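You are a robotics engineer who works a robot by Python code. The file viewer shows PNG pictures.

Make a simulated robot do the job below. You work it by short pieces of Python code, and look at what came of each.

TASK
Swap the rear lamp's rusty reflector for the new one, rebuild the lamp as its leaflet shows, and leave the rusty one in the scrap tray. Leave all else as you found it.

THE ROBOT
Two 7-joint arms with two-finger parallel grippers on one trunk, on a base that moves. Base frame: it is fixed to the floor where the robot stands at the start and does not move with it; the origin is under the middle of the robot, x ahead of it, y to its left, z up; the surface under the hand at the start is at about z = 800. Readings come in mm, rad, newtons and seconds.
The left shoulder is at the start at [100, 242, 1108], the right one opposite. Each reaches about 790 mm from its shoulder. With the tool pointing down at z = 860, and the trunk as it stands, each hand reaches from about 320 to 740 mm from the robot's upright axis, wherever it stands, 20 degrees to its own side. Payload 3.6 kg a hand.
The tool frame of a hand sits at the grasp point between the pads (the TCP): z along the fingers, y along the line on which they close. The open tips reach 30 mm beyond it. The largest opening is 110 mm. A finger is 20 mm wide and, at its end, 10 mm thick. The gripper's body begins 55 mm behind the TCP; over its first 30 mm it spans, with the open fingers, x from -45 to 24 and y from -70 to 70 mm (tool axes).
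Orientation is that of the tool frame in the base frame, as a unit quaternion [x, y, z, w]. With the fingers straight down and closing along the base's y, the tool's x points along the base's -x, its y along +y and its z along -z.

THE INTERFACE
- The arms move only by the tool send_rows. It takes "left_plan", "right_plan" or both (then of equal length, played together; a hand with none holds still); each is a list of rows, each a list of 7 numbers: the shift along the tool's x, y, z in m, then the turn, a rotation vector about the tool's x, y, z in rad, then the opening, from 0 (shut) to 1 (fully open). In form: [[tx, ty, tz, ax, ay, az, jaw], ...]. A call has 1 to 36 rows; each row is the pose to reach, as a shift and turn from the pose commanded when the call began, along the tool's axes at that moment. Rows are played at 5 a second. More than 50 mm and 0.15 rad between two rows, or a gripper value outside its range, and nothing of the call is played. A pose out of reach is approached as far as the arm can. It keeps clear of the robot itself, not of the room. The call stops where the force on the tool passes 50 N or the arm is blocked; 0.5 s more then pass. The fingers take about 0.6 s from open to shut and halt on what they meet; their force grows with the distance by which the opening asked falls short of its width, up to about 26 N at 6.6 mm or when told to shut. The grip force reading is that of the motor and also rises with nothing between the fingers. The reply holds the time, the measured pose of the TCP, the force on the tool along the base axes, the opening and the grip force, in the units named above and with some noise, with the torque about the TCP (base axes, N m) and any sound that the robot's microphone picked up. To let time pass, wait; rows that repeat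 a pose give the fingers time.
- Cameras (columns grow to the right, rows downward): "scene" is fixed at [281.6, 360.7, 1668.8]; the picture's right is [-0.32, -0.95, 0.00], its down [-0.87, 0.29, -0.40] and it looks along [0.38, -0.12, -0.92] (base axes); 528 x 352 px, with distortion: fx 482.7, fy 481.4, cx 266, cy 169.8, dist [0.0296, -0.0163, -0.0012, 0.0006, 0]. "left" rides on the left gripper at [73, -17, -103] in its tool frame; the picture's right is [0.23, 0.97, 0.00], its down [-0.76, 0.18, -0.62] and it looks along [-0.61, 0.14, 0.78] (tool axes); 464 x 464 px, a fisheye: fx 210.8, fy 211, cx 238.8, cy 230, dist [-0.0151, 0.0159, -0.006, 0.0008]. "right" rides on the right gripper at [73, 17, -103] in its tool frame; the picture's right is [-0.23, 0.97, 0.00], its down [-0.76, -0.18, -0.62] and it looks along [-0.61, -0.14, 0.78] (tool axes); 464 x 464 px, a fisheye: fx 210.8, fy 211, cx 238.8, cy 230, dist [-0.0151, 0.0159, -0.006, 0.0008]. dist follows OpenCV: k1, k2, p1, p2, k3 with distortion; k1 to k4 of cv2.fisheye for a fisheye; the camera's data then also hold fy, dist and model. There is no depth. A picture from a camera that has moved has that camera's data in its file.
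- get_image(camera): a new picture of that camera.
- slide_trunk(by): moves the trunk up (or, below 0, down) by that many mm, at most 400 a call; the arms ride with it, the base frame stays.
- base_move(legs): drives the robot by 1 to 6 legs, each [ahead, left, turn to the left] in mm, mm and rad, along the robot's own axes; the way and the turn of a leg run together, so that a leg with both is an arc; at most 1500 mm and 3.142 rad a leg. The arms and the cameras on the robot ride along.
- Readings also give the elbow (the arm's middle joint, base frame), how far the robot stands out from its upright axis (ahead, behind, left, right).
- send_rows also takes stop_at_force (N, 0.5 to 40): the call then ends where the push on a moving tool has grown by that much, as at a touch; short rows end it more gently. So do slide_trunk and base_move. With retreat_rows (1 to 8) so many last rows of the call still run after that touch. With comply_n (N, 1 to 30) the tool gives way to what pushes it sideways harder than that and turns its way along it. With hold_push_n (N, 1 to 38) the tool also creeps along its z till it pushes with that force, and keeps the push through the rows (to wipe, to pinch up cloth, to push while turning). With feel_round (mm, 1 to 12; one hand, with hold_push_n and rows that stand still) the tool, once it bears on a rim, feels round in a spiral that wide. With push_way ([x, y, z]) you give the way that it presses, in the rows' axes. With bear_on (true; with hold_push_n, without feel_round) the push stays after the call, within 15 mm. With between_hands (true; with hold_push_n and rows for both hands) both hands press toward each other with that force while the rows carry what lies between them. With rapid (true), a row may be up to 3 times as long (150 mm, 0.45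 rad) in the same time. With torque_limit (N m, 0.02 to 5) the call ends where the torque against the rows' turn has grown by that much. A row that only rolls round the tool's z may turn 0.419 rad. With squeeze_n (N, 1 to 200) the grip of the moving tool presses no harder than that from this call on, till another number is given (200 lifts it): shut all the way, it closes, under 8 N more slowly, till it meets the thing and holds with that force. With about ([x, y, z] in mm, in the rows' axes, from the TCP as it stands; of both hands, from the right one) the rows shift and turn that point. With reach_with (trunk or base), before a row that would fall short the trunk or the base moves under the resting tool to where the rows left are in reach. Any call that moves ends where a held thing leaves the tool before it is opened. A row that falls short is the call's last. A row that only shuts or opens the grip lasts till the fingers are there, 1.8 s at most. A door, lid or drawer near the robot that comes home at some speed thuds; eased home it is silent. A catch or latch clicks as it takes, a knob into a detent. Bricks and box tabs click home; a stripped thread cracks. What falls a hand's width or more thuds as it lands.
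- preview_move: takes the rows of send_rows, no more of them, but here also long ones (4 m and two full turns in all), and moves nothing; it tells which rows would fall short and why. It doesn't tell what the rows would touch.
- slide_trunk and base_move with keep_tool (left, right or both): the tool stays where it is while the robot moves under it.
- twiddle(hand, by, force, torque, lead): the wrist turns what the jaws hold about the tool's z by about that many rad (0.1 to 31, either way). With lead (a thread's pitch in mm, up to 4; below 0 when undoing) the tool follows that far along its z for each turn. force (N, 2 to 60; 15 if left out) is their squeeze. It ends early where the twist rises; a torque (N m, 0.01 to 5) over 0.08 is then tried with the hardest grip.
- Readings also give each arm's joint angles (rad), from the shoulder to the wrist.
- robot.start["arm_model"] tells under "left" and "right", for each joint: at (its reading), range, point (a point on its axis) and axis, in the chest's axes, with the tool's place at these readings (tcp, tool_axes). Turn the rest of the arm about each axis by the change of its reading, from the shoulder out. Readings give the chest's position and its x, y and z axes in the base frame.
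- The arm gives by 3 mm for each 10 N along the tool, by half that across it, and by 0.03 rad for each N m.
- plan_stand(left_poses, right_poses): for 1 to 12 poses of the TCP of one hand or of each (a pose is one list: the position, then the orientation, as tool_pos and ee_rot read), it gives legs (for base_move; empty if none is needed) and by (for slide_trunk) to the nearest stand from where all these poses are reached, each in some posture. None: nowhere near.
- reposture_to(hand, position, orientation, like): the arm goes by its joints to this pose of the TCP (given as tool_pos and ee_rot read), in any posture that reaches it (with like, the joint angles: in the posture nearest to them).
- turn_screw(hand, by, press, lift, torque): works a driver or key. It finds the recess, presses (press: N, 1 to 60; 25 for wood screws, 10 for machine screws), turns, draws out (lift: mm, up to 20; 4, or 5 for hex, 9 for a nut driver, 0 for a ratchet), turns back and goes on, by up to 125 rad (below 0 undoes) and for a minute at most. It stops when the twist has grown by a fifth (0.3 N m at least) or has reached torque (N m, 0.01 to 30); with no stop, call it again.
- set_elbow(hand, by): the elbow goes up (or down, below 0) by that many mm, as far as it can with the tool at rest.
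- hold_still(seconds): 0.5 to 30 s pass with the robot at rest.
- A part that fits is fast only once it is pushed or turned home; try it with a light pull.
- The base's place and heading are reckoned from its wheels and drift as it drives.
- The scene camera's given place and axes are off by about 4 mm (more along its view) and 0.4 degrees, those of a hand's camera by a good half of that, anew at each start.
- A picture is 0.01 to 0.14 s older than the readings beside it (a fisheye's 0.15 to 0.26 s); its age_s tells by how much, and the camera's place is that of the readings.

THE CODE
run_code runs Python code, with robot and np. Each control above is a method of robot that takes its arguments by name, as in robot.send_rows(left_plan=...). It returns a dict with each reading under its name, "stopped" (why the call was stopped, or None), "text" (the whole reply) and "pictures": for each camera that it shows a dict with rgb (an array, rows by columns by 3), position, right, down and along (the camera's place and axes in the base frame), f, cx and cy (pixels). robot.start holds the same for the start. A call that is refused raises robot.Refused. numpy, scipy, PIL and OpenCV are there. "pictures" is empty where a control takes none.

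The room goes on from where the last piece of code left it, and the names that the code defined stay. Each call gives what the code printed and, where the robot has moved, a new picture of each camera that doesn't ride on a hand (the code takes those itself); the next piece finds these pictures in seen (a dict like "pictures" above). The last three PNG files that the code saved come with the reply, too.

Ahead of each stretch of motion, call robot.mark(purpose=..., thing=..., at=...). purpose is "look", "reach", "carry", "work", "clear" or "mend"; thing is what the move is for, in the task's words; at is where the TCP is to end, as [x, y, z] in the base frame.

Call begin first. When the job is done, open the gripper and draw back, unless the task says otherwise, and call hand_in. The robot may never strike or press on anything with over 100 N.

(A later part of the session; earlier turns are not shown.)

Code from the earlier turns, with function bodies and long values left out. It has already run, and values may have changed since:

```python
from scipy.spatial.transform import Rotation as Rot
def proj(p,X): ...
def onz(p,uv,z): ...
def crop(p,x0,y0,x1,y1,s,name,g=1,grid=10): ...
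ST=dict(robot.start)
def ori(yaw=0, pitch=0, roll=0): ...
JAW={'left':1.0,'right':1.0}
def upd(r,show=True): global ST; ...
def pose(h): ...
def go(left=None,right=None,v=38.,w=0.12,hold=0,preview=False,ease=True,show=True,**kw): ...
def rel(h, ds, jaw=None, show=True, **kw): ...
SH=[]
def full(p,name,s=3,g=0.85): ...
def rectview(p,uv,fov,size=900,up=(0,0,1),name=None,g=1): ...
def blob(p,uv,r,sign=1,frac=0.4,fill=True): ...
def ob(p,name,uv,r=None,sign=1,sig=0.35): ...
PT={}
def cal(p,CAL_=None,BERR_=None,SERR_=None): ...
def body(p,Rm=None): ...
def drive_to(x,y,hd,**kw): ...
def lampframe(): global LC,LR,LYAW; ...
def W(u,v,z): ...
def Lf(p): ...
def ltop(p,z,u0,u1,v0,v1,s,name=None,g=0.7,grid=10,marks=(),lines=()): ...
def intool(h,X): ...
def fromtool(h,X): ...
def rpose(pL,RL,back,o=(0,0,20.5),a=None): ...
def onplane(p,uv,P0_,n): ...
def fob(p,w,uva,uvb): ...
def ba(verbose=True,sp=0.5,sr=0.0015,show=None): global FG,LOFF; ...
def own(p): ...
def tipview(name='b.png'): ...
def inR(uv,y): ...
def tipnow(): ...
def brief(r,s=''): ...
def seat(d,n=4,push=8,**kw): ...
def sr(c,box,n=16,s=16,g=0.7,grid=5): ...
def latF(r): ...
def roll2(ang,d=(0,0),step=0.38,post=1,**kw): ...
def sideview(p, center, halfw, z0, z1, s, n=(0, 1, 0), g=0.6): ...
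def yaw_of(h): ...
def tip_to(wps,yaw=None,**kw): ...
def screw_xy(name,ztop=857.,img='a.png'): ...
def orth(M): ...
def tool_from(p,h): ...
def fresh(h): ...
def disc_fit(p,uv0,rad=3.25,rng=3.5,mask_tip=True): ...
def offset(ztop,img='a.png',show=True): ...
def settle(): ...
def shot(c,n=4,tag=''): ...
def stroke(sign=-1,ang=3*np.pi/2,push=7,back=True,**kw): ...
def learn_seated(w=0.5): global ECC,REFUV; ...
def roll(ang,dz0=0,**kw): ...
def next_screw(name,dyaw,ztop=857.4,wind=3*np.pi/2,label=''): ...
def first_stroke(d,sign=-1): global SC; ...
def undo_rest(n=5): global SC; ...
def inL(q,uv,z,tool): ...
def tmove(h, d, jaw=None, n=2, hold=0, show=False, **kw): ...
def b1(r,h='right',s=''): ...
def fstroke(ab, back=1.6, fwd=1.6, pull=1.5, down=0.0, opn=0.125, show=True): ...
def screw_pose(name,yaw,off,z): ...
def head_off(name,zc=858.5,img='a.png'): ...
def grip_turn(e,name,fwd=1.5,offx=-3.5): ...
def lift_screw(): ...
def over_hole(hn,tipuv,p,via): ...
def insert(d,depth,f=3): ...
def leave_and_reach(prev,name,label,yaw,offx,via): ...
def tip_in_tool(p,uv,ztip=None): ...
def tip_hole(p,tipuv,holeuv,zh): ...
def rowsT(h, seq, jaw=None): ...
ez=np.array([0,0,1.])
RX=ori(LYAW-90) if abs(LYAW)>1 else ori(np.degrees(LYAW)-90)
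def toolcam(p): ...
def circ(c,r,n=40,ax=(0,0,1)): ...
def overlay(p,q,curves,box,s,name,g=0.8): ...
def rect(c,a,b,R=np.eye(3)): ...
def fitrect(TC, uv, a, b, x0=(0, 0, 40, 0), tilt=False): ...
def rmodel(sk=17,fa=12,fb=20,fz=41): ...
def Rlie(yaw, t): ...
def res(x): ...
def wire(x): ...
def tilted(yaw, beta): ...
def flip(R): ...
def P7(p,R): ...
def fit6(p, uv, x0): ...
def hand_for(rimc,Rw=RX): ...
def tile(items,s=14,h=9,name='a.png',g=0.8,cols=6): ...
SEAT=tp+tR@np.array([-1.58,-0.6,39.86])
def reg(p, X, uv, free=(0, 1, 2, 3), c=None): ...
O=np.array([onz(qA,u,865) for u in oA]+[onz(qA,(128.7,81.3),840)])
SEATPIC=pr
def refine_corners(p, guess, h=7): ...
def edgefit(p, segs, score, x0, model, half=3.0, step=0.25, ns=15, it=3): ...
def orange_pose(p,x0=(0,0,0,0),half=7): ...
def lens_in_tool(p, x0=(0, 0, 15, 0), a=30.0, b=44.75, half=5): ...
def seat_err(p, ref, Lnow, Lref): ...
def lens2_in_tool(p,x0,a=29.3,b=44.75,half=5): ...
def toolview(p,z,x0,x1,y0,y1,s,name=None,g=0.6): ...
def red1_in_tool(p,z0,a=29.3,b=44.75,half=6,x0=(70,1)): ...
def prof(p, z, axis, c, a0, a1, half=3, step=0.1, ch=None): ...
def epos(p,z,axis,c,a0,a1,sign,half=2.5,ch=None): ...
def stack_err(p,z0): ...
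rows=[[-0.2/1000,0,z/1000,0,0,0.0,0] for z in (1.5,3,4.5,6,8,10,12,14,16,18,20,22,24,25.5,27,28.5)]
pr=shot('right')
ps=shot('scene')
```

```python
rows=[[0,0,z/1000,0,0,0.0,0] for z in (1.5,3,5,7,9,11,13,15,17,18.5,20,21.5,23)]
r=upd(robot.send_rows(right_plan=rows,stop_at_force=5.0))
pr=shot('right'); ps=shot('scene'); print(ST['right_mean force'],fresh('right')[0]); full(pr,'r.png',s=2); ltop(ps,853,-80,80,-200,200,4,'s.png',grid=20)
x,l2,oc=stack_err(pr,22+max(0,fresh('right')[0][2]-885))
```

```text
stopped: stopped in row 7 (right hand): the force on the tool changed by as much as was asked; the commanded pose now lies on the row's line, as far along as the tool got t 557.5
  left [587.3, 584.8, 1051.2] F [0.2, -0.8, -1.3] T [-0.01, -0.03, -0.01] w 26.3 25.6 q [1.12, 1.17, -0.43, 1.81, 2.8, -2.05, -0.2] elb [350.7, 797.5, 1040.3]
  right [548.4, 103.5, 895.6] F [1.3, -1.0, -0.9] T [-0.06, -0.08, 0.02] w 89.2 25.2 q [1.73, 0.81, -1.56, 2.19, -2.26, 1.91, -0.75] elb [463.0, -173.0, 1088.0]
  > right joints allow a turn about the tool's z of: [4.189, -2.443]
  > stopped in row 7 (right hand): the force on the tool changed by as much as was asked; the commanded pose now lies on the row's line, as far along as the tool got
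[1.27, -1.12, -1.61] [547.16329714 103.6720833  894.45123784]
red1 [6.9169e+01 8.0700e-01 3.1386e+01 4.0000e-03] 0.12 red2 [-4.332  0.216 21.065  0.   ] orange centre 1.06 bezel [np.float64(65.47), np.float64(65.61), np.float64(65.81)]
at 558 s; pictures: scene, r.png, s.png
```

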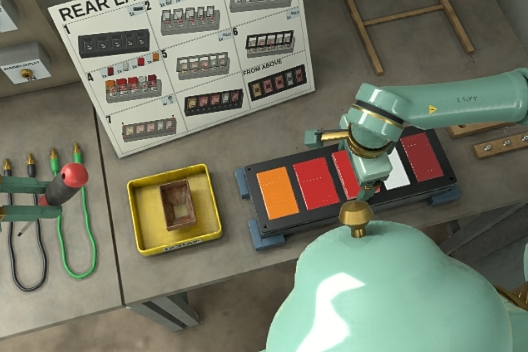

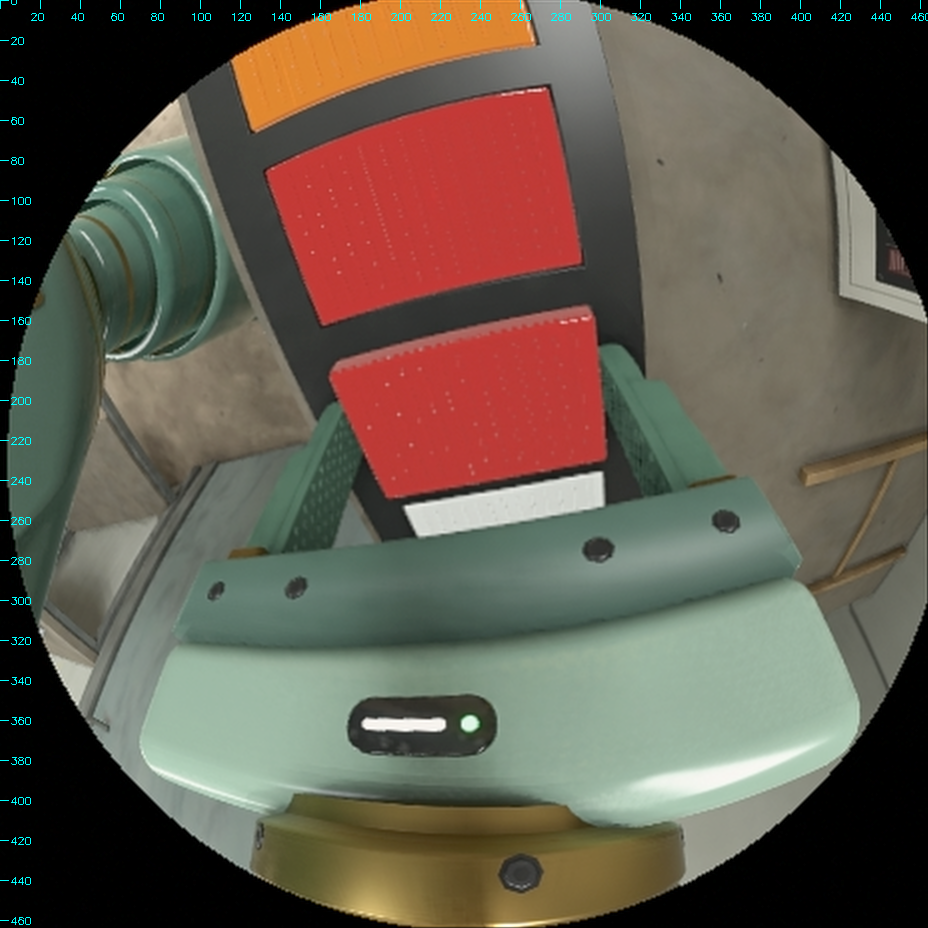

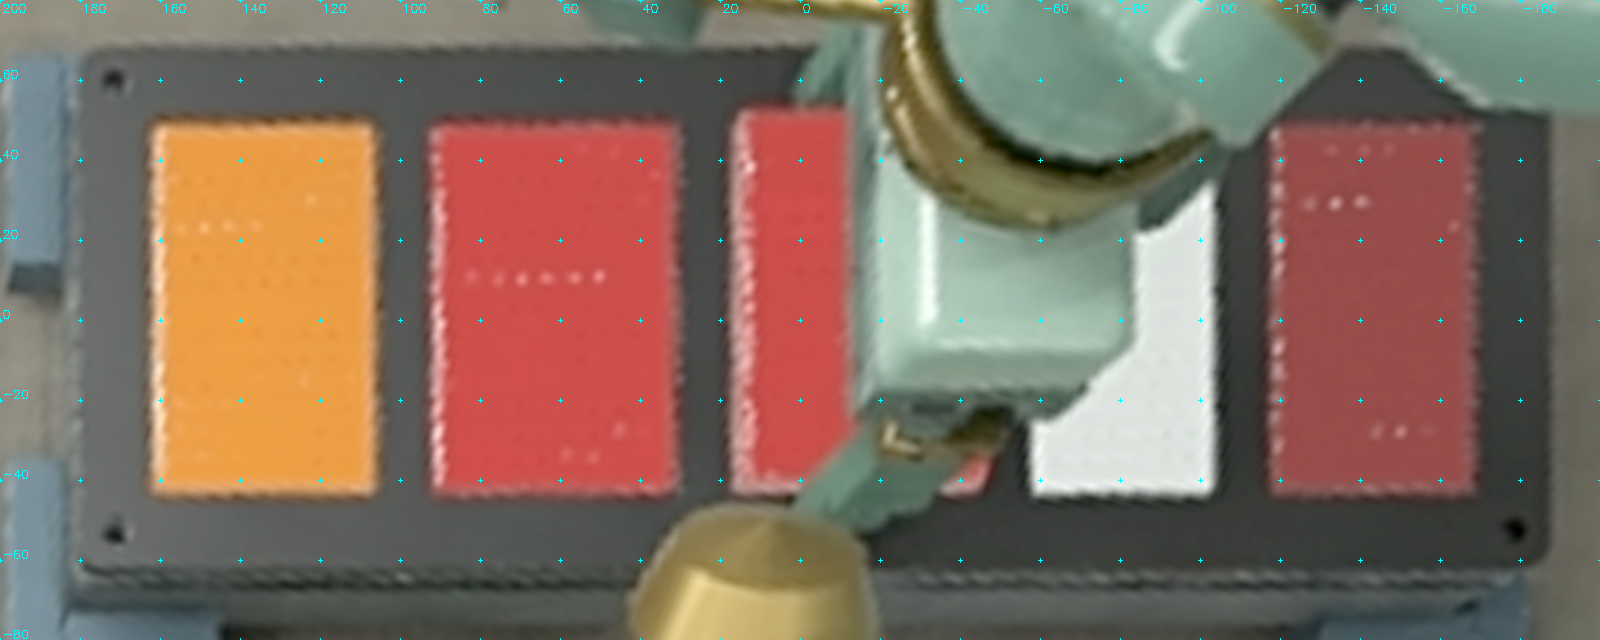

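```python
rows=[[0.1/1000,y/1000,z/1000,0,0,0.0,0] for y,z in [(-0.3,-0.8),(-0.7,-0.8),(-0.7,0.6),(-0.7,2),(-0.7,4),(-0.7,6),(-0.7,8),(-0.7,10),(-0.7,11.5),(-0.7,13),(-0.7,14.5)]]
r=upd(robot.send_rows(right_plan=rows,stop_at_force=5.5))
pr=shot('right'); ps=shot('scene'); print(ST['right_mean force'],fresh('right')[0]); full(pr,'r.png',s=2); ltop(ps,853,-80,80,-200,200,4,'s.png',grid=20)
x,l2,oc=stack_err(pr,22+max(0,fresh('right')[0][2]-885))
```

```text
stopped: stopped in row 5 (right hand): the force on the tool changed by as much as was asked; the commanded pose now lies on the row's line, as far along as the tool got t 559.6
  left [587.4, 584.9, 1051.2] F [-0.3, -0.2, -1.2] T [0.01, -0.05, 0.01] w 26.3 25.2 q [1.12, 1.17, -0.43, 1.81, 2.8, -2.05, -0.2] elb [350.7, 797.5, 1040.3]
  right [548.2, 103.6, 895.3] F [1.2, -0.2, -2.0] T [-0.01, -0.11, -0.01] w 89.2 26.3 q [1.72, 0.81, -1.56, 2.2, -2.26, 1.91, -0.74] elb [461.3, -172.7, 1087.4]
  > right joints allow a turn about the tool's z of: [4.189, -2.443]
  > stopped in row 5 (right hand): the force on the tool changed by as much as was asked; the commanded pose now lies on the row's line, as far along as the tool got
[1.59, -0.62, -1.96] [546.88084471 104.42187819 895.16585736]
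red1 [6.9028e+01 7.1700e-01 3.1184e+01 3.0000e-03] 0.14 red2 [-4.324  0.213 21.054  0.   ] orange centre 0.9 bezel [np.float64(65.45), np.float64(65.61), np.float64(65.8)]
at 560 s; pictures: scene, r.png, s.png
```

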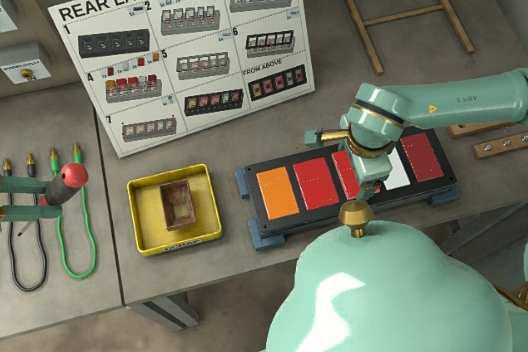

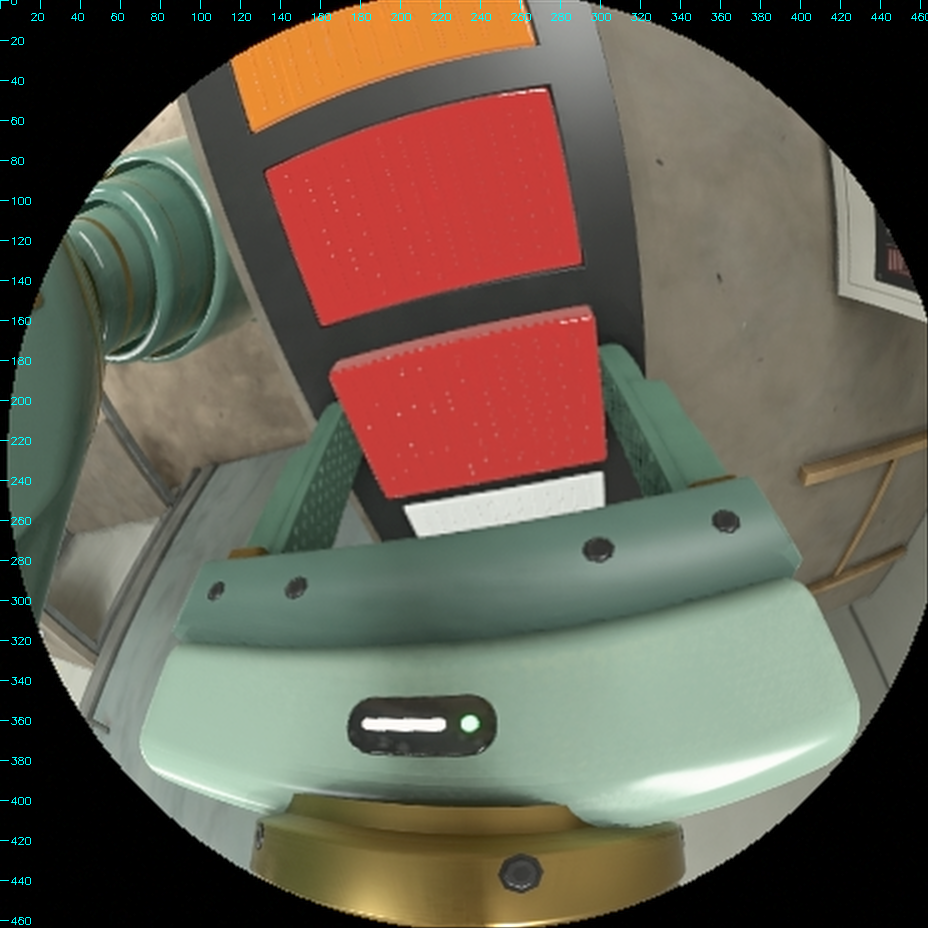

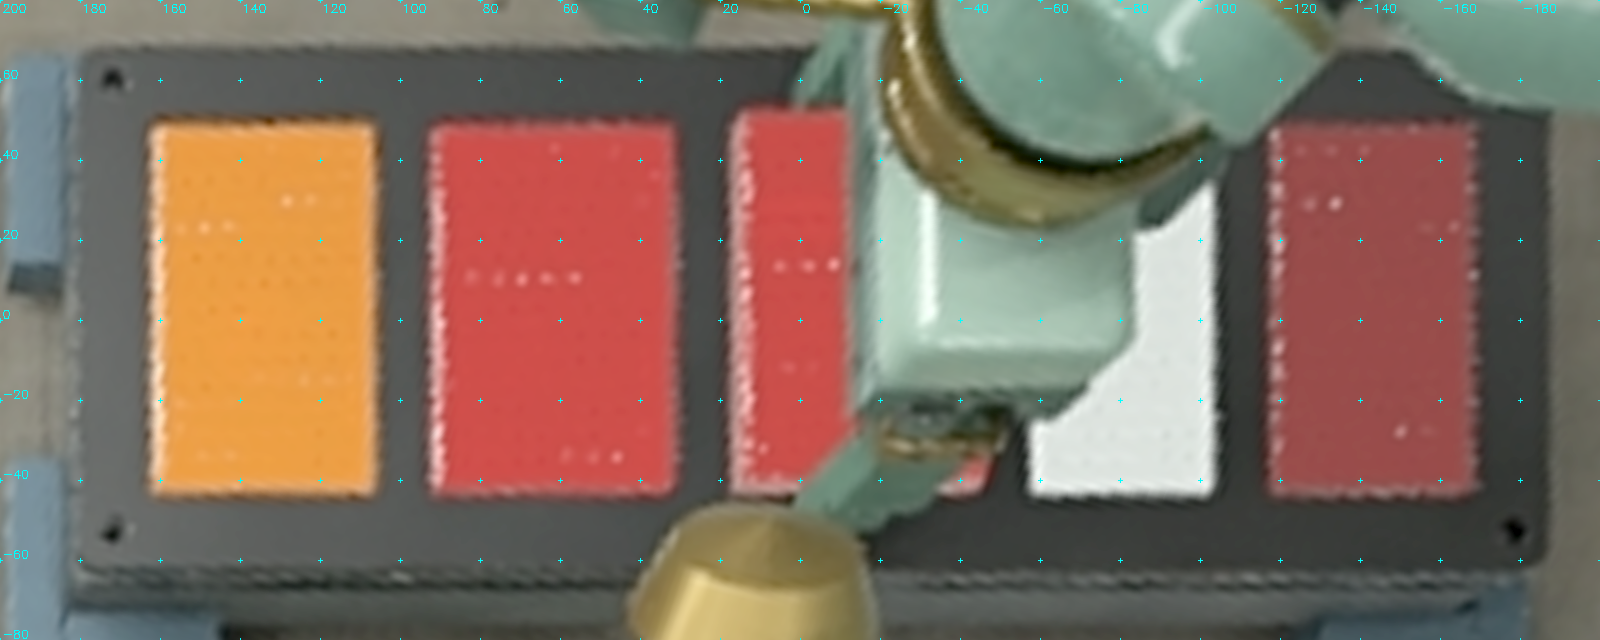

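```python
r=robot.get_image(camera='right'); print([k for k in r if k not in('pictures',)])
Ts=[];Fs=[]
for i in range(12):
    r=robot.get_image(camera='right')
    if 'right_ft_torque' in r: Ts.append(r['right_ft_torque']); Fs.append(r['right_contact_force'])
if Ts: print(np.mean(Fs,0),np.mean(Ts,0),np.std(Ts,0))
# middle reflector against the orange lens, from the picture where I pressed the new reflector home
p_=SEATPIC; T,x,e,n=orange_pose(p_); c=O[:4].mean(0)
inv=lambda X:(X-c-x[:3])@Rot.from_rotvec([0,0,x[3]]).as_matrix()+c
zr=T(SEAT)[2]; print('orange',Lf(O[:4]).round(1))
for uv in [(173.5,173.3),(285.7,147.3),(292.3,209),(195,227.5),(203.5,244.7),(294.3,228.2)]: print(Lf(inv(onz(own(p_),uv,zr))).round(1))
crop(p_,190,215,310,275,10,'a.png',g=0.8)
```

```text
['stopped', 'text', 'taken']
orange [[-45.1 161.6 865. ]
 [ 44.4 161.5 865. ]
 [ 44.4 108.5 865. ]
 [-45.1 108.5 865. ]]
[-41.4  90.  852.3]
[ 42.3  90.2 852.3]
[ 41.5  37.3 852.3]
[-42.8  37.4 852.3]
[-42.2  16.5 852.3]
[ 41.7  16.6 852.3]
at 560 s; pictures: a.png
```

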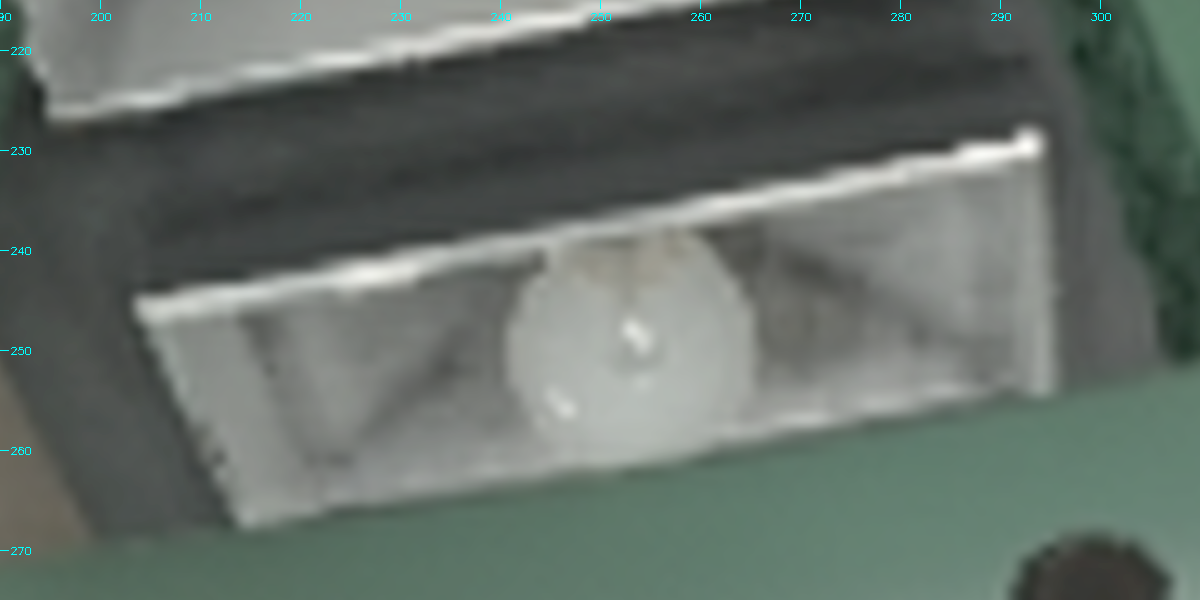

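```python
rows=[[x_/1000,y/1000,z/1000,0,0,0.0,0] for x_,y,z in [(-0.3,0.5,-1.2),(-0.7,1.1,-1.2),(-0.7,1.1,0.5),(-0.7,1.1,2),(-0.7,1.1,4),(-0.7,1.1,6),(-0.7,1.1,8),(-0.7,1.1,10),(-0.7,1.1,11.5),(-0.7,1.1,13),(-0.7,1.1,14.5)]]
r=upd(robot.send_rows(right_plan=rows,stop_at_force=6.5))
pr=shot('right'); ps=shot('scene'); print(ST['right_mean force'],ST['right_ft_torque'],fresh('right')[0]); ltop(ps,853,-80,80,-200,200,4,'s.png',grid=20)
x,l2,oc=stack_err(pr,22+max(0,fresh('right')[0][2]-885))
```

```text
stopped: stopped in row 11 (right hand): the force on the tool changed by as much as was asked; the commanded pose now lies on the row's line, as far along as the tool got t 562.8
  left [587.1, 585.0, 1051.2] F [-0.4, 0.7, -1.0] T [-0.01, -0.03, 0.0] w 26.3 24.8 q [1.12, 1.17, -0.43, 1.81, 2.8, -2.05, -0.2] elb [350.7, 797.5, 1040.3]
  right [549.7, 103.7, 886.5] F [0.3, -0.2, -0.8] T [0.02, -0.04, -0.04] w 89.2 26.1 q [1.7, 0.81, -1.57, 2.18, -2.27, 1.89, -0.74] elb [461.8, -171.3, 1083.2]
  > right joints allow a turn about the tool's z of: [4.189, -2.443]
  > stopped in row 11 (right hand): the force on the tool changed by as much as was asked; the commanded pose now lies on the row's line, as far along as the tool got
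[-0.27, -0.02, -1.23] [-0.1, -0.06, -0.01] [547.79336725 103.02553863 884.45173998]
red1 [6.9337e+01 3.4900e-01 2.1345e+01 4.0000e-03] 0.12 red2 [-4.3600e+00  2.0900e-01  2.1073e+01  1.0000e-03] orange centre 0.46 bezel [np.float64(65.46), np.float64(65.61), np.float64(65.82)]
at 563 s; pictures: scene, s.png
```

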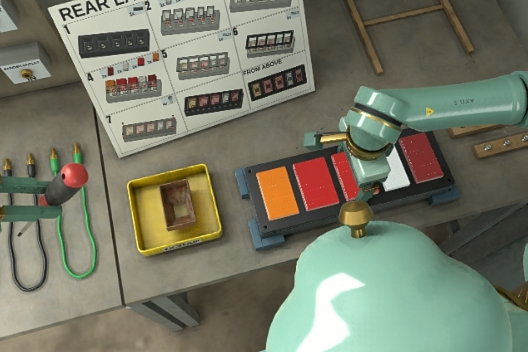

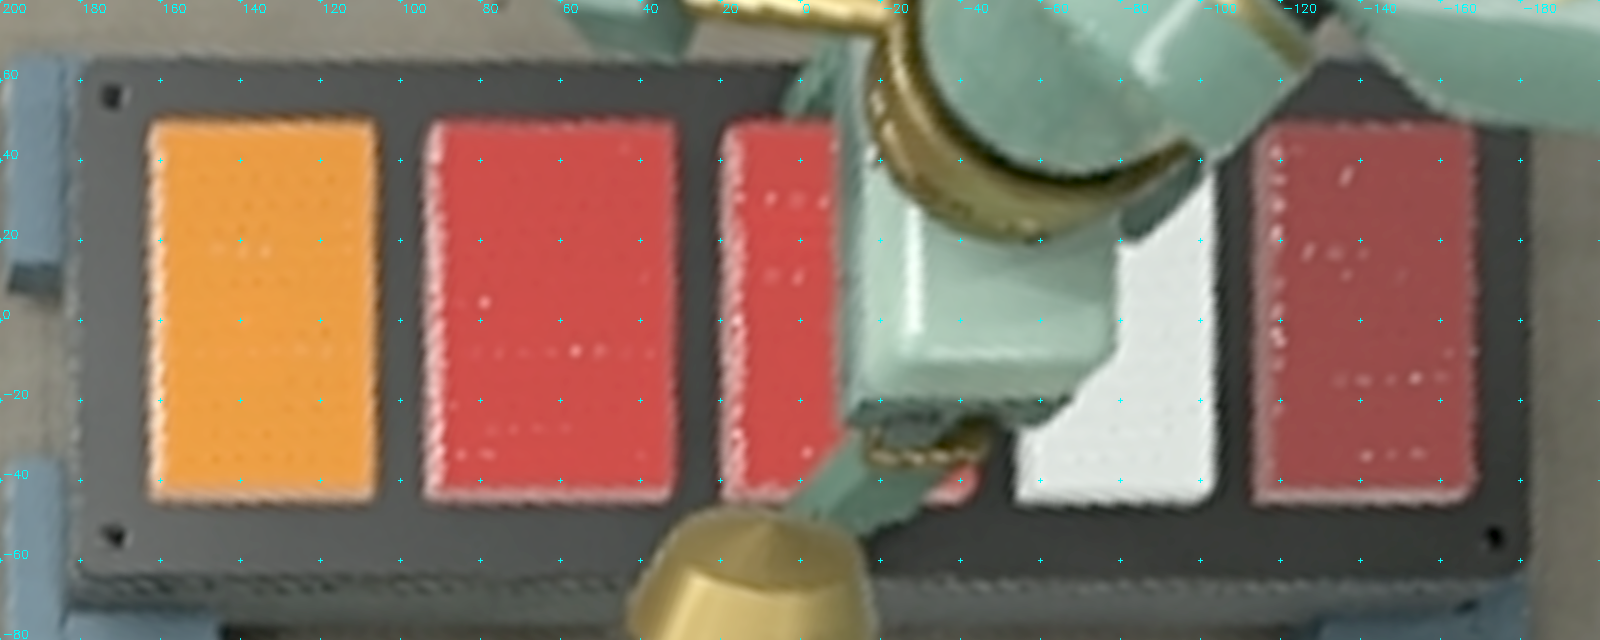

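```python
SEATED=pr
for i,p,z0,x0 in ((108,SH[108],40,(68,1)),(109,SH[109],21,(68,1)),('now',pr,21,(69,0.5))):
    x,e,k=red1_in_tool(p,z0,x0=x0); l2=lens2_in_tool(p,(-4.5,0,z0,0))[0]; zl=x[2]; zt=zl+11.2
    oc=(epos(p,zl,'y',-43.5,118,138,+1,4,ch=1)+epos(p,zl,'y',46,116,126,-1,4,ch=1))/2
    be=np.array([epos(p,zt,'y',65,a,a+20,+1) for a in (25,50,70)])
    ox=epos(p,zt,'x',113,-30,30,+1,3,ch=1)
    print(i,'red1',x.round(3),'red2',l2.round(3),'orange',round(oc,2),'bezel',be.round(2),'bezel-orange',(be.mean()-oc).round(2),'bezel-red1',(be.mean()-x[1]).round(2),'bar edge x',round(ox,2))
print([ (i,np.round(Lf(p['tool'][0]))) for i,p in enumerate(SH) if p['cam']=='right' and 60<i<109])
```

```text
108 red1 [6.7664e+01 2.3990e+00 4.1066e+01 3.0000e-03] red2 [-5.6270e+00  2.1910e+00  4.0439e+01  3.0000e-03] orange 2.56 bezel [67.13 67.11 67.27] bezel-orange 64.61 bezel-red1 64.77 bar edge x 114.5
109 red1 [6.8315e+01 1.3970e+00 2.0944e+01 3.0000e-03] red2 [-4.4350e+00  2.7400e-01  2.0182e+01  3.0000e-03] orange 1.57 bezel [65.63 65.71 65.95] bezel-orange 64.2 bezel-red1 64.37 bar edge x 114.54
now red1 [6.9337e+01 3.4800e-01 2.1344e+01 4.0000e-03] red2 [-4.3690e+00  2.0900e-01  2.1078e+01  1.0000e-03] orange 0.46 bezel [65.45 65.6  65.8 ] bezel-orange 65.16 bezel-red1 65.27 bar edge x 113.5
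[(61, array([  58.,  170., 1049.])), (64, array([  60.,  169., 1040.])), (65, array([  54.,  166., 1039.])), (66, array([  58.,  172., 1034.])), (74, array([  56., -175., 1039.])), (75, array([  57., -172., 1034.])), (76, array([ -54., -172., 1041.])), (77, array([ -55., -170., 1034.])), (78, array([ -54., -175., 1037.])), (82, array([-59., 171., 903.])), (84, array([-60., 172., 886.])), (85, array([-60., 172., 886.])), (87, array([-58., 172., 888.])), (88, array([-57., 173., 908.])), (90, array([   2., -408.,  874.])), (91, array([   1., -406.,  863.])), (92, array([   0., -406.,  849.])), (93, array([   2., -405.,  852.])), (94, array([ 57., 171., 901.])), (95, array([ 55., 176., 907.])), (96, array([   2., -366.,  869.])), (97, array([   1., -366.,  846.])), (98, array([  54., -176.,  901.])), (99, array([  60., -172.,  905.])), (100, array([   0., -333.,  871.])), (101, array([   3., -331.,  856.])), (102, array([   1., -332.,  847.])), (103, array([ -60., -173.,  899.])), (104, array([ -55., -176.,  907.])), (105, array([   0., -296.,  863.])), (106, array([   1., -295.,  846.])), (108, array([ -1.,  -4., 904.]))]
at 563 s; pictures: none, as the robot has not moved
```

```python
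p0,R0=pose('right')
robot.mark(purpose='clear',thing='middle red lens with gasket and bezel',at=(p0+25*ez).round(1).tolist())
r=rel('right',[-0.4*ez,-0.4*ez],jaw=0.92,show=False)
RK=ori(-90); OFF={'NR':3.5,'FR':3.5,'FL':-3.5,'NL':-3.5}; DST=np.array([0,-1.3,0])
def rack_pose(hn,off,z): return np.r_[PT[hn][:2],z]+DST-RK@np.array([off,0,0])
tg=rack_pose('h1',3.5,862)
robot.mark(purpose='reach',thing='screw for the near right corner',at=rack_pose('h1',3.5,846.5).round(1).tolist())
r=go(right=[(p0+28*ez,R0,0.92),(W(0,-60,925),RX,0.7),(W(0,-240,915),RK,0.2),(tg+18*ez,RK,0.16),(tg,RK,0.16)],v=38)
pr=shot('right',5); ps=shot('scene'); crop(pr,200,150,280,240,11,'a.png',g=0.7,grid=5); ltop(ps,853,-80,80,-200,200,4,'s.png',grid=20); full(pr,'r.png',s=2)
```

```text
stopped: None t 567.1
  left [587.1, 584.9, 1051.3] F [-0.4, -1.3, -1.0] T [0.01, -0.02, 0.01] w 26.3 25.1 q [1.12, 1.17, -0.43, 1.81, 2.8, -2.05, -0.2] elb [350.7, 797.5, 1040.3]
  right [529.4, -183.9, 861.6] F [-0.4, 0.1, 0.2] T [0.0, -0.03, -0.01] w 17.5 0.1 q [1.7, 1.56, -1.64, 1.99, -2.16, 1.69, -1.65] elb [259.1, -276.6, 1099.5]
  > right joints allow a turn about the tool's z of: [4.538, -1.222]
at 568 s; pictures: scene, a.png, s.png, r.png
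```

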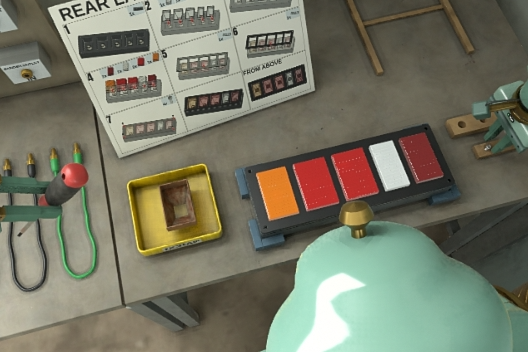

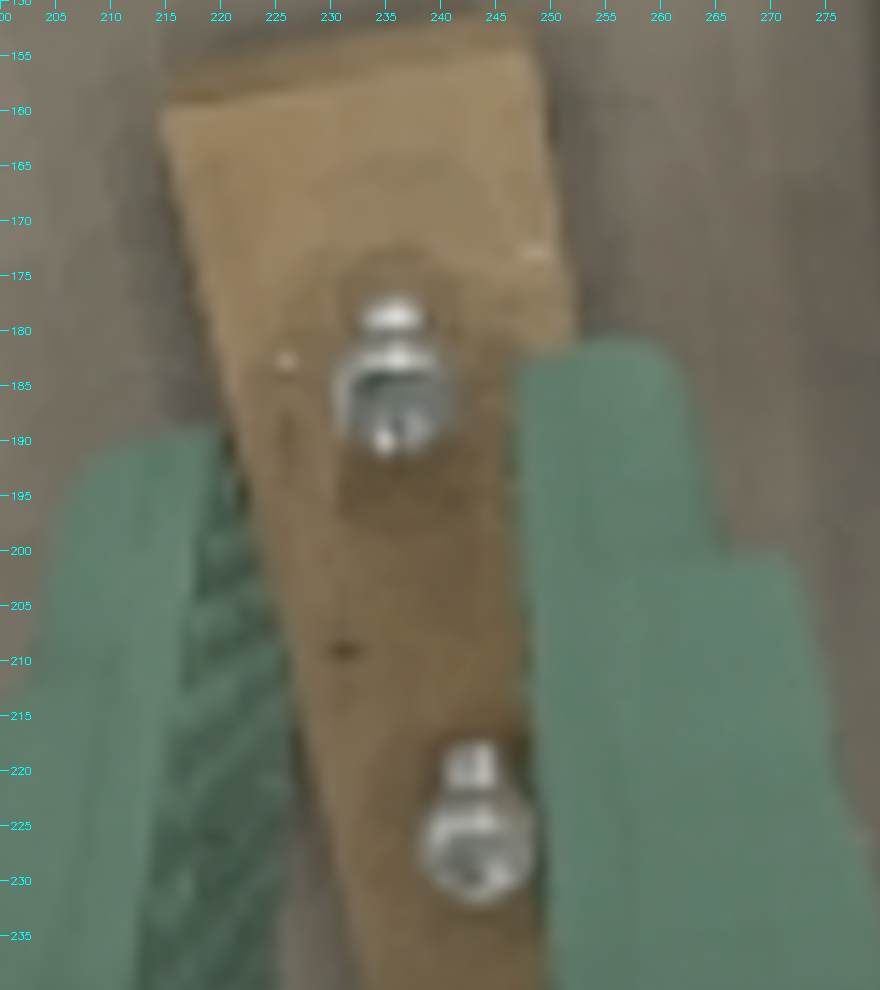

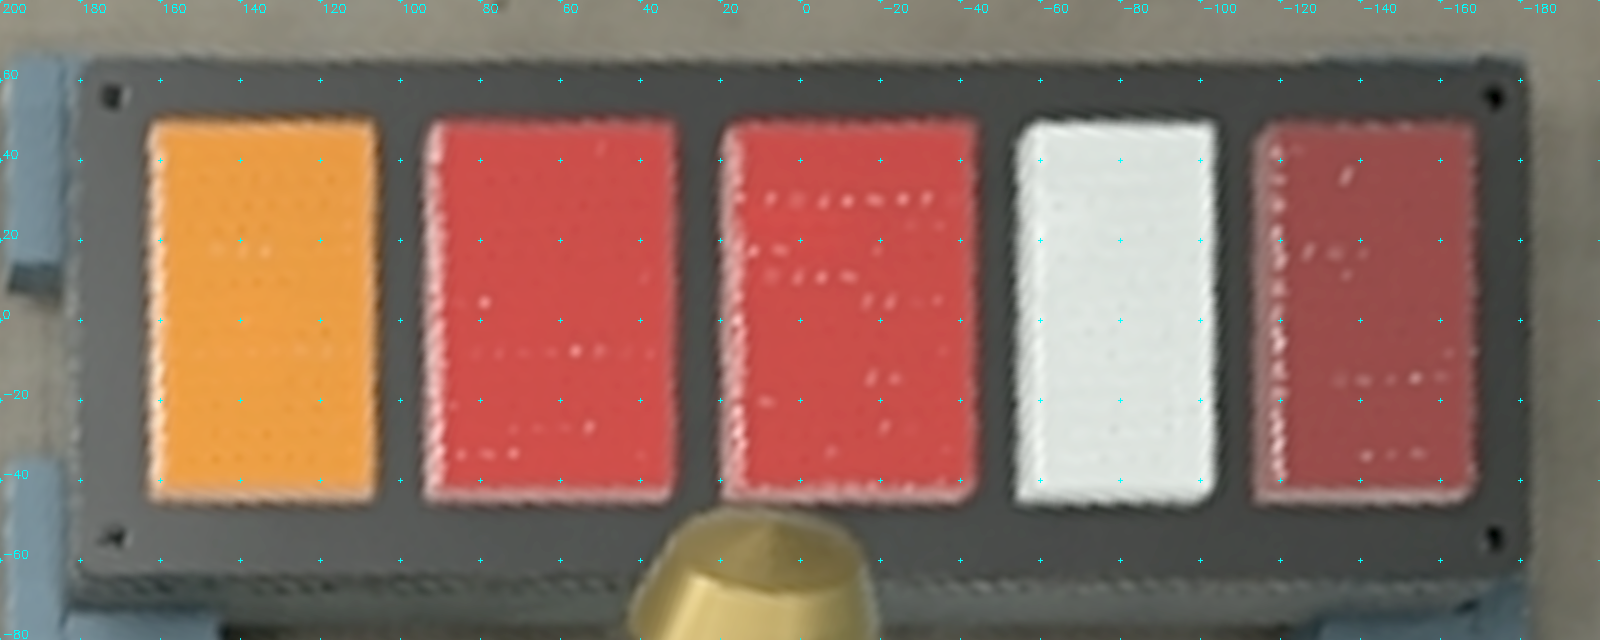

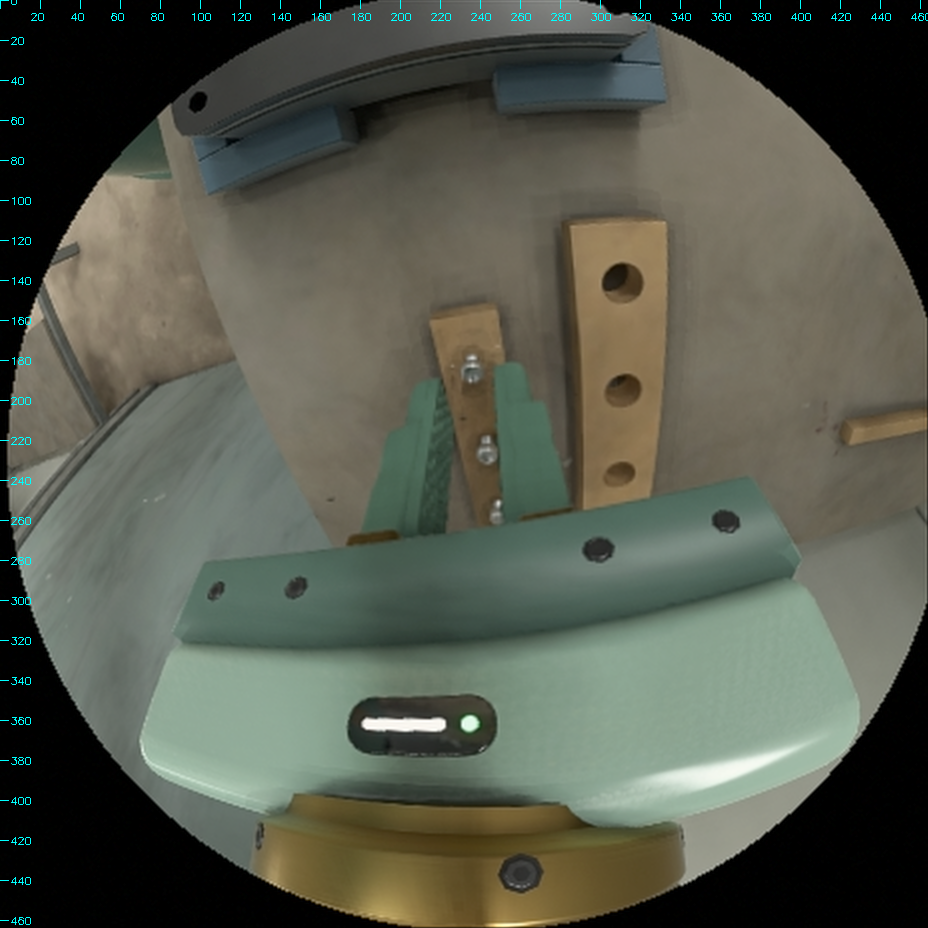

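```python
def rack_grip(p,uv,off,zt=846.3):
    q=own(p); tp,tR=p['tool']; e=(onz(q,uv,819.0)-tp)@tR; dz=tp[2]-zt; print('head in tool',e.round(1),'dz',round(dz,1))
    dx,dy=e[0]-off,e[1]
    rows=[[dx*k/1e3,dy*k/1e3,dz*s/1e3,0,0,0,j] for k,s,j in [(0.8,0.4,0.16),(1,0.8,0.15),(1,1,0.15),(1,1,0.15),(1,1,0.0)]]
    r=upd(robot.send_rows(right_plan=rows,squeeze_n=200),False); JAW['right']=0; b1(r); return r
r=rack_grip(pr,(235.7,186.3),3.5)
robot.mark(purpose='carry',thing='screw for the near right corner',at=screw_pose('NR',-90,3.5,886)[0].round(1).tolist())
r=rel('right',[3*ez,8*ez,16*ez],show=False); b1(r)
def carry_screw(name,yaw,via,z=905.):
    p0,R0=pose('right'); tg,Rm=screw_pose(name,yaw,OFF[name],z); tg=tg+DST
    r=go(right=[(p0+25*ez,R0,0.0)]+via+[(tg+14*ez,Rm,0.0),(tg,Rm,0.0)],v=34,show=False); b1(r); print(r['right_elbow'],r['right_joint angles'])
    p=shot('right',5); crop(p,212,160,262,215,18,'a.png',g=0.6,grid=5); full(p,'r.png',s=2); return p
pr=carry_screw('NR',-90,[(W(-35,-225,918),ori(LYAW-89),0.0)])
```

```text
head in tool [ 2.7  0.1 42.8] dz 15.5
 None t 568.9 [531.7, -184.7, 847.0] F [0.4, -0.2, 2.2] T [-0.03, -0.06, 0.01] w 7.8 26.2 []
 None t 570.0 [531.8, -186.2, 862.8] F [0.1, -0.3, -0.8] T [-0.03, 0.0, 0.01] w 7.8 26.1 []
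 None t 571.7 [483.1, -60.7, 905.4] F [-0.8, 0.3, 0.5] T [0.0, 0.04, 0.03] w 7.8 26.5 []
[283.9, -271.8, 1102.5] [1.7, 1.477, -1.504, 2.403, -2.211, 1.892, -1.185]
at 572 s; pictures: scene, a.png, r.png
```

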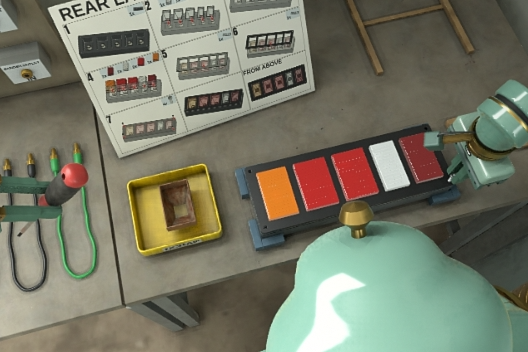

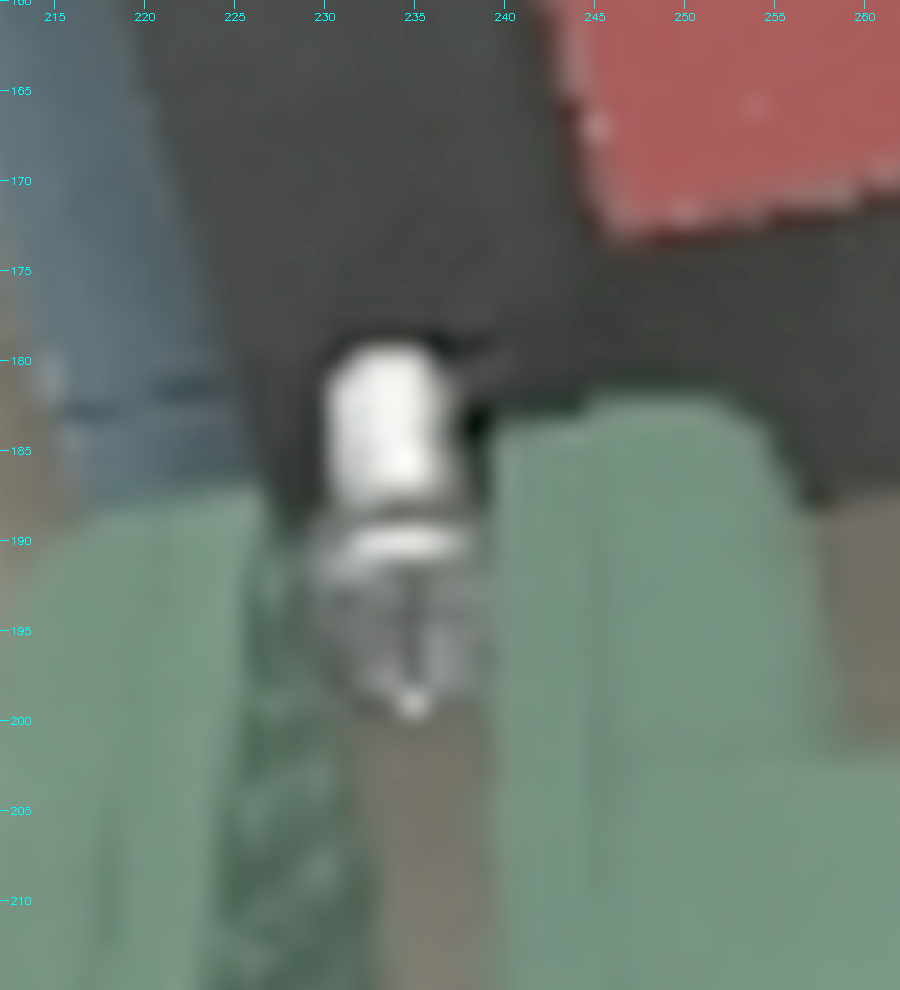

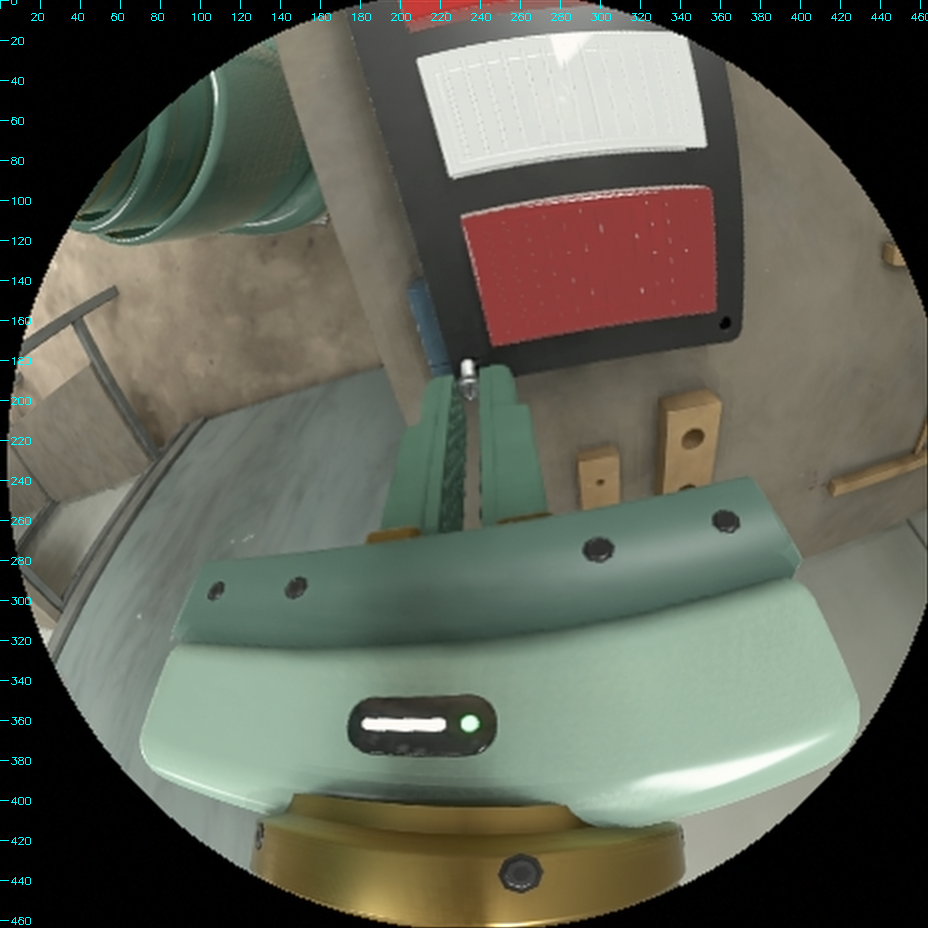

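```python
q=own(pr); tp,tR=pr['tool']
crop(pr,222,170,247,195,36,'a.png',g=0.45,grid=5)
uvF=blob(pr,(362.7,161.3),6,-1); print(uvF)
for z in (851,852.5,854): print(z,Lf(onz(q,uvF,z)).round(1),Lf(onz(q,(236.3,182.2),z)).round(1))
print('tip',tip_in_tool(pr,(233.7,182)).round(1),'head',tip_in_tool(pr,(234.5,194.6),27.5).round(1), Lf(tp+tR@tip_in_tool(pr,(233.7,182))).round(1))
ltop(pr,852.5,-75,75,-195,-100,8,'b.png',g=0.5,grid=10)
print('lens',[Lf(onz(q,u,864.5)).round(1) for u in [(245.8,173.3),(358.3,155),(356,92.5),(230.5,108)]])
```

```text
[362.51462264 161.3638814 ]
851 [  54.9 -176.5  851. ] [ -57.2 -176.   851. ]
852.5 [  54.  -175.8  852.5] [ -57.  -175.3  852.5]
854 [  53.1 -175.1  854. ] [ -56.8 -174.6  854. ]
tip [ 5.4 -0.8 45.5] head [ 4.  -0.2 27.5] [ -58.  -171.5  859.3]
lens [array([ -47. , -164.3,  864.5]), array([  42.7, -164.3,  864.5]), array([  42.8, -115.5,  864.5]), array([ -46. , -115.3,  864.5])]
at 572 s; pictures: a.png, b.png
```

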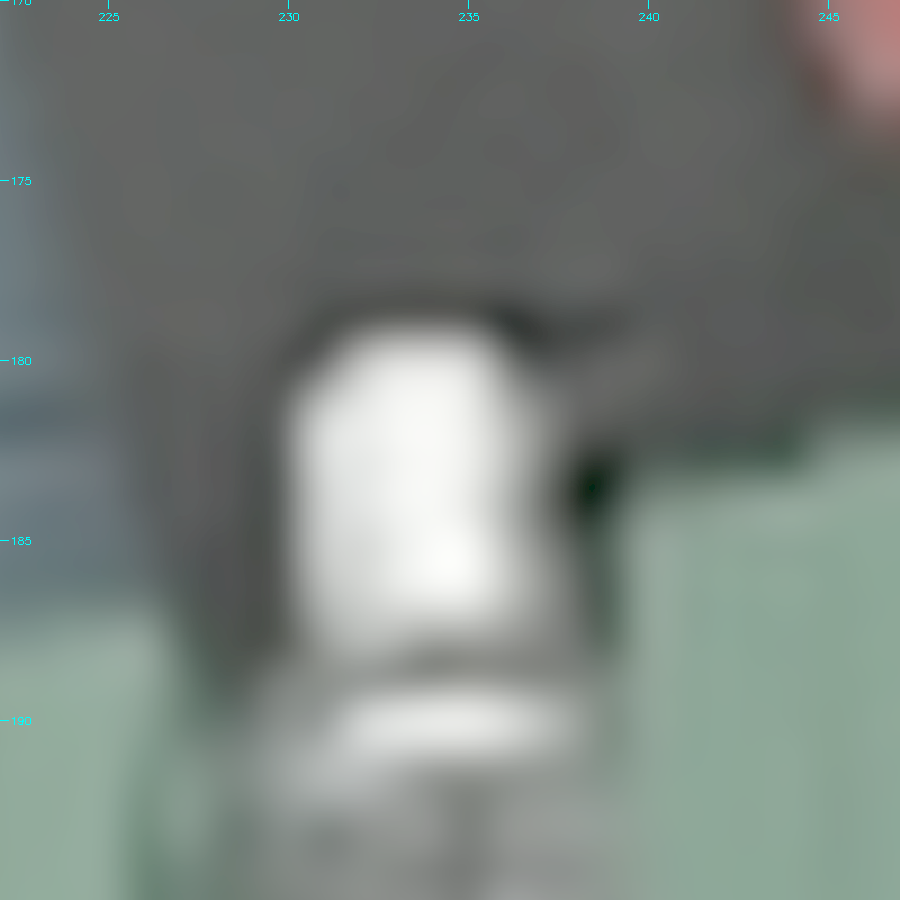

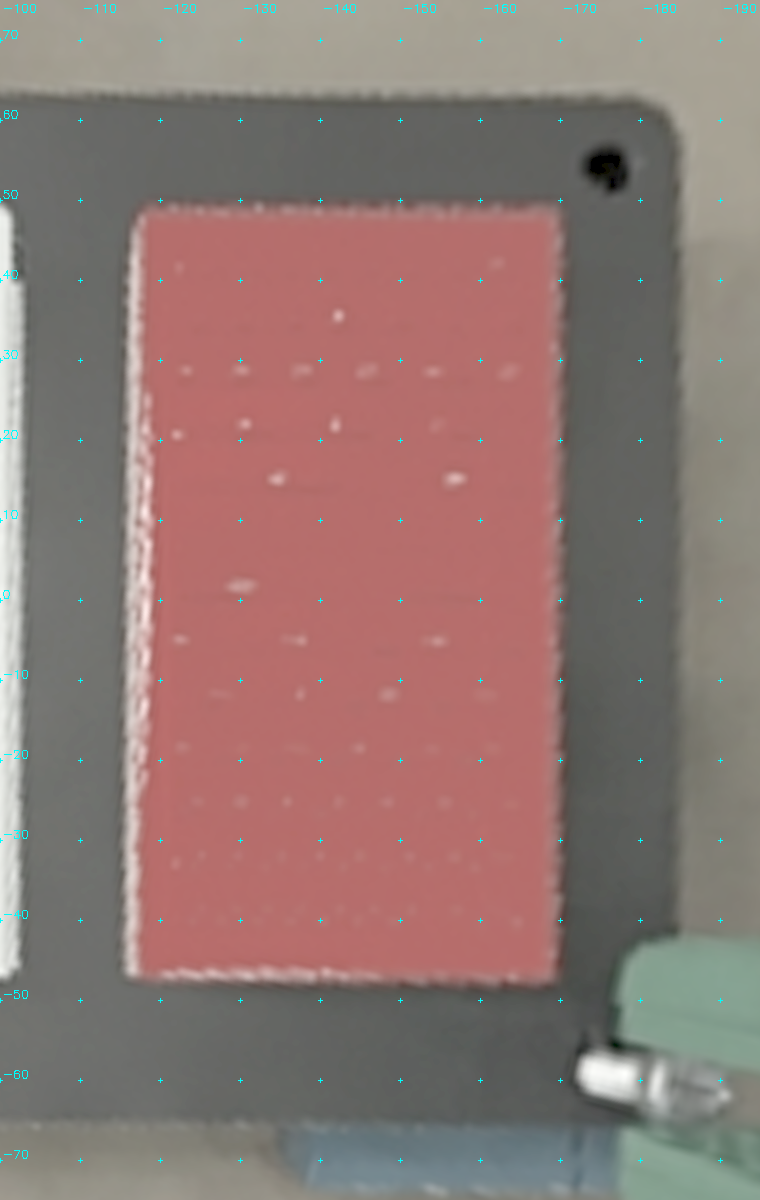

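```python
def aim_screw(p,tipT,headT,hole,gap=2.0,k=0.7):
    tp,tR=p['tool']; d=tipT-headT; vz=tR.T@np.array([0,0,-1.]); d=d/np.linalg.norm(d)
    rv=np.cross(d,vz)*k
    sh=tR.T@(hole+gap*ez-(tp+tR@tipT)); print('shift',sh.round(1),'tilt',np.degrees(rv).round(1))
    rows=[[*(sh*np.array([a,a,b])/1e3),*(rv*a),0] for a,b in [(0.6,0.4),(1,1)]]
    return upd(robot.send_rows(right_plan=rows,about=tipT.tolist()),False)
tipT=tip_in_tool(pr,(233.7,182.1)); headT=tip_in_tool(pr,(234.5,194.6),27.5)
r=aim_screw(pr,tipT,headT,W(-56.7,-174.7,854)); b1(r)
pr=shot('right',5); q=own(pr); tp,tR=pr['tool']
uvF=blob(pr,proj(q,W(53.3,-175.1,854)),7,-1); F=Lf(onz(q,uvF,854)); print(uvF,F.round(1),'tip',Lf(tp+tR@tipT).round(1))
crop(pr,222,170,247,195,36,'a.png',g=0.45,grid=5); ltop(pr,854,-75,75,-195,-100,8,'b.png',g=0.5,grid=10)
```

```text
shift [-3.1  1.4  3.3] tilt [-1.3 -2.9 -0. ]
 None t 573.0 [483.5, -62.8, 902.4] F [-0.5, 0.5, -0.8] T [0.02, -0.01, 0.03] w 7.8 25.9 []
[360.8873138  158.82613204] [  54.6 -174.9  854. ] tip [ -54.8 -174.1  857. ]
at 574 s; pictures: scene, a.png, b.png
```

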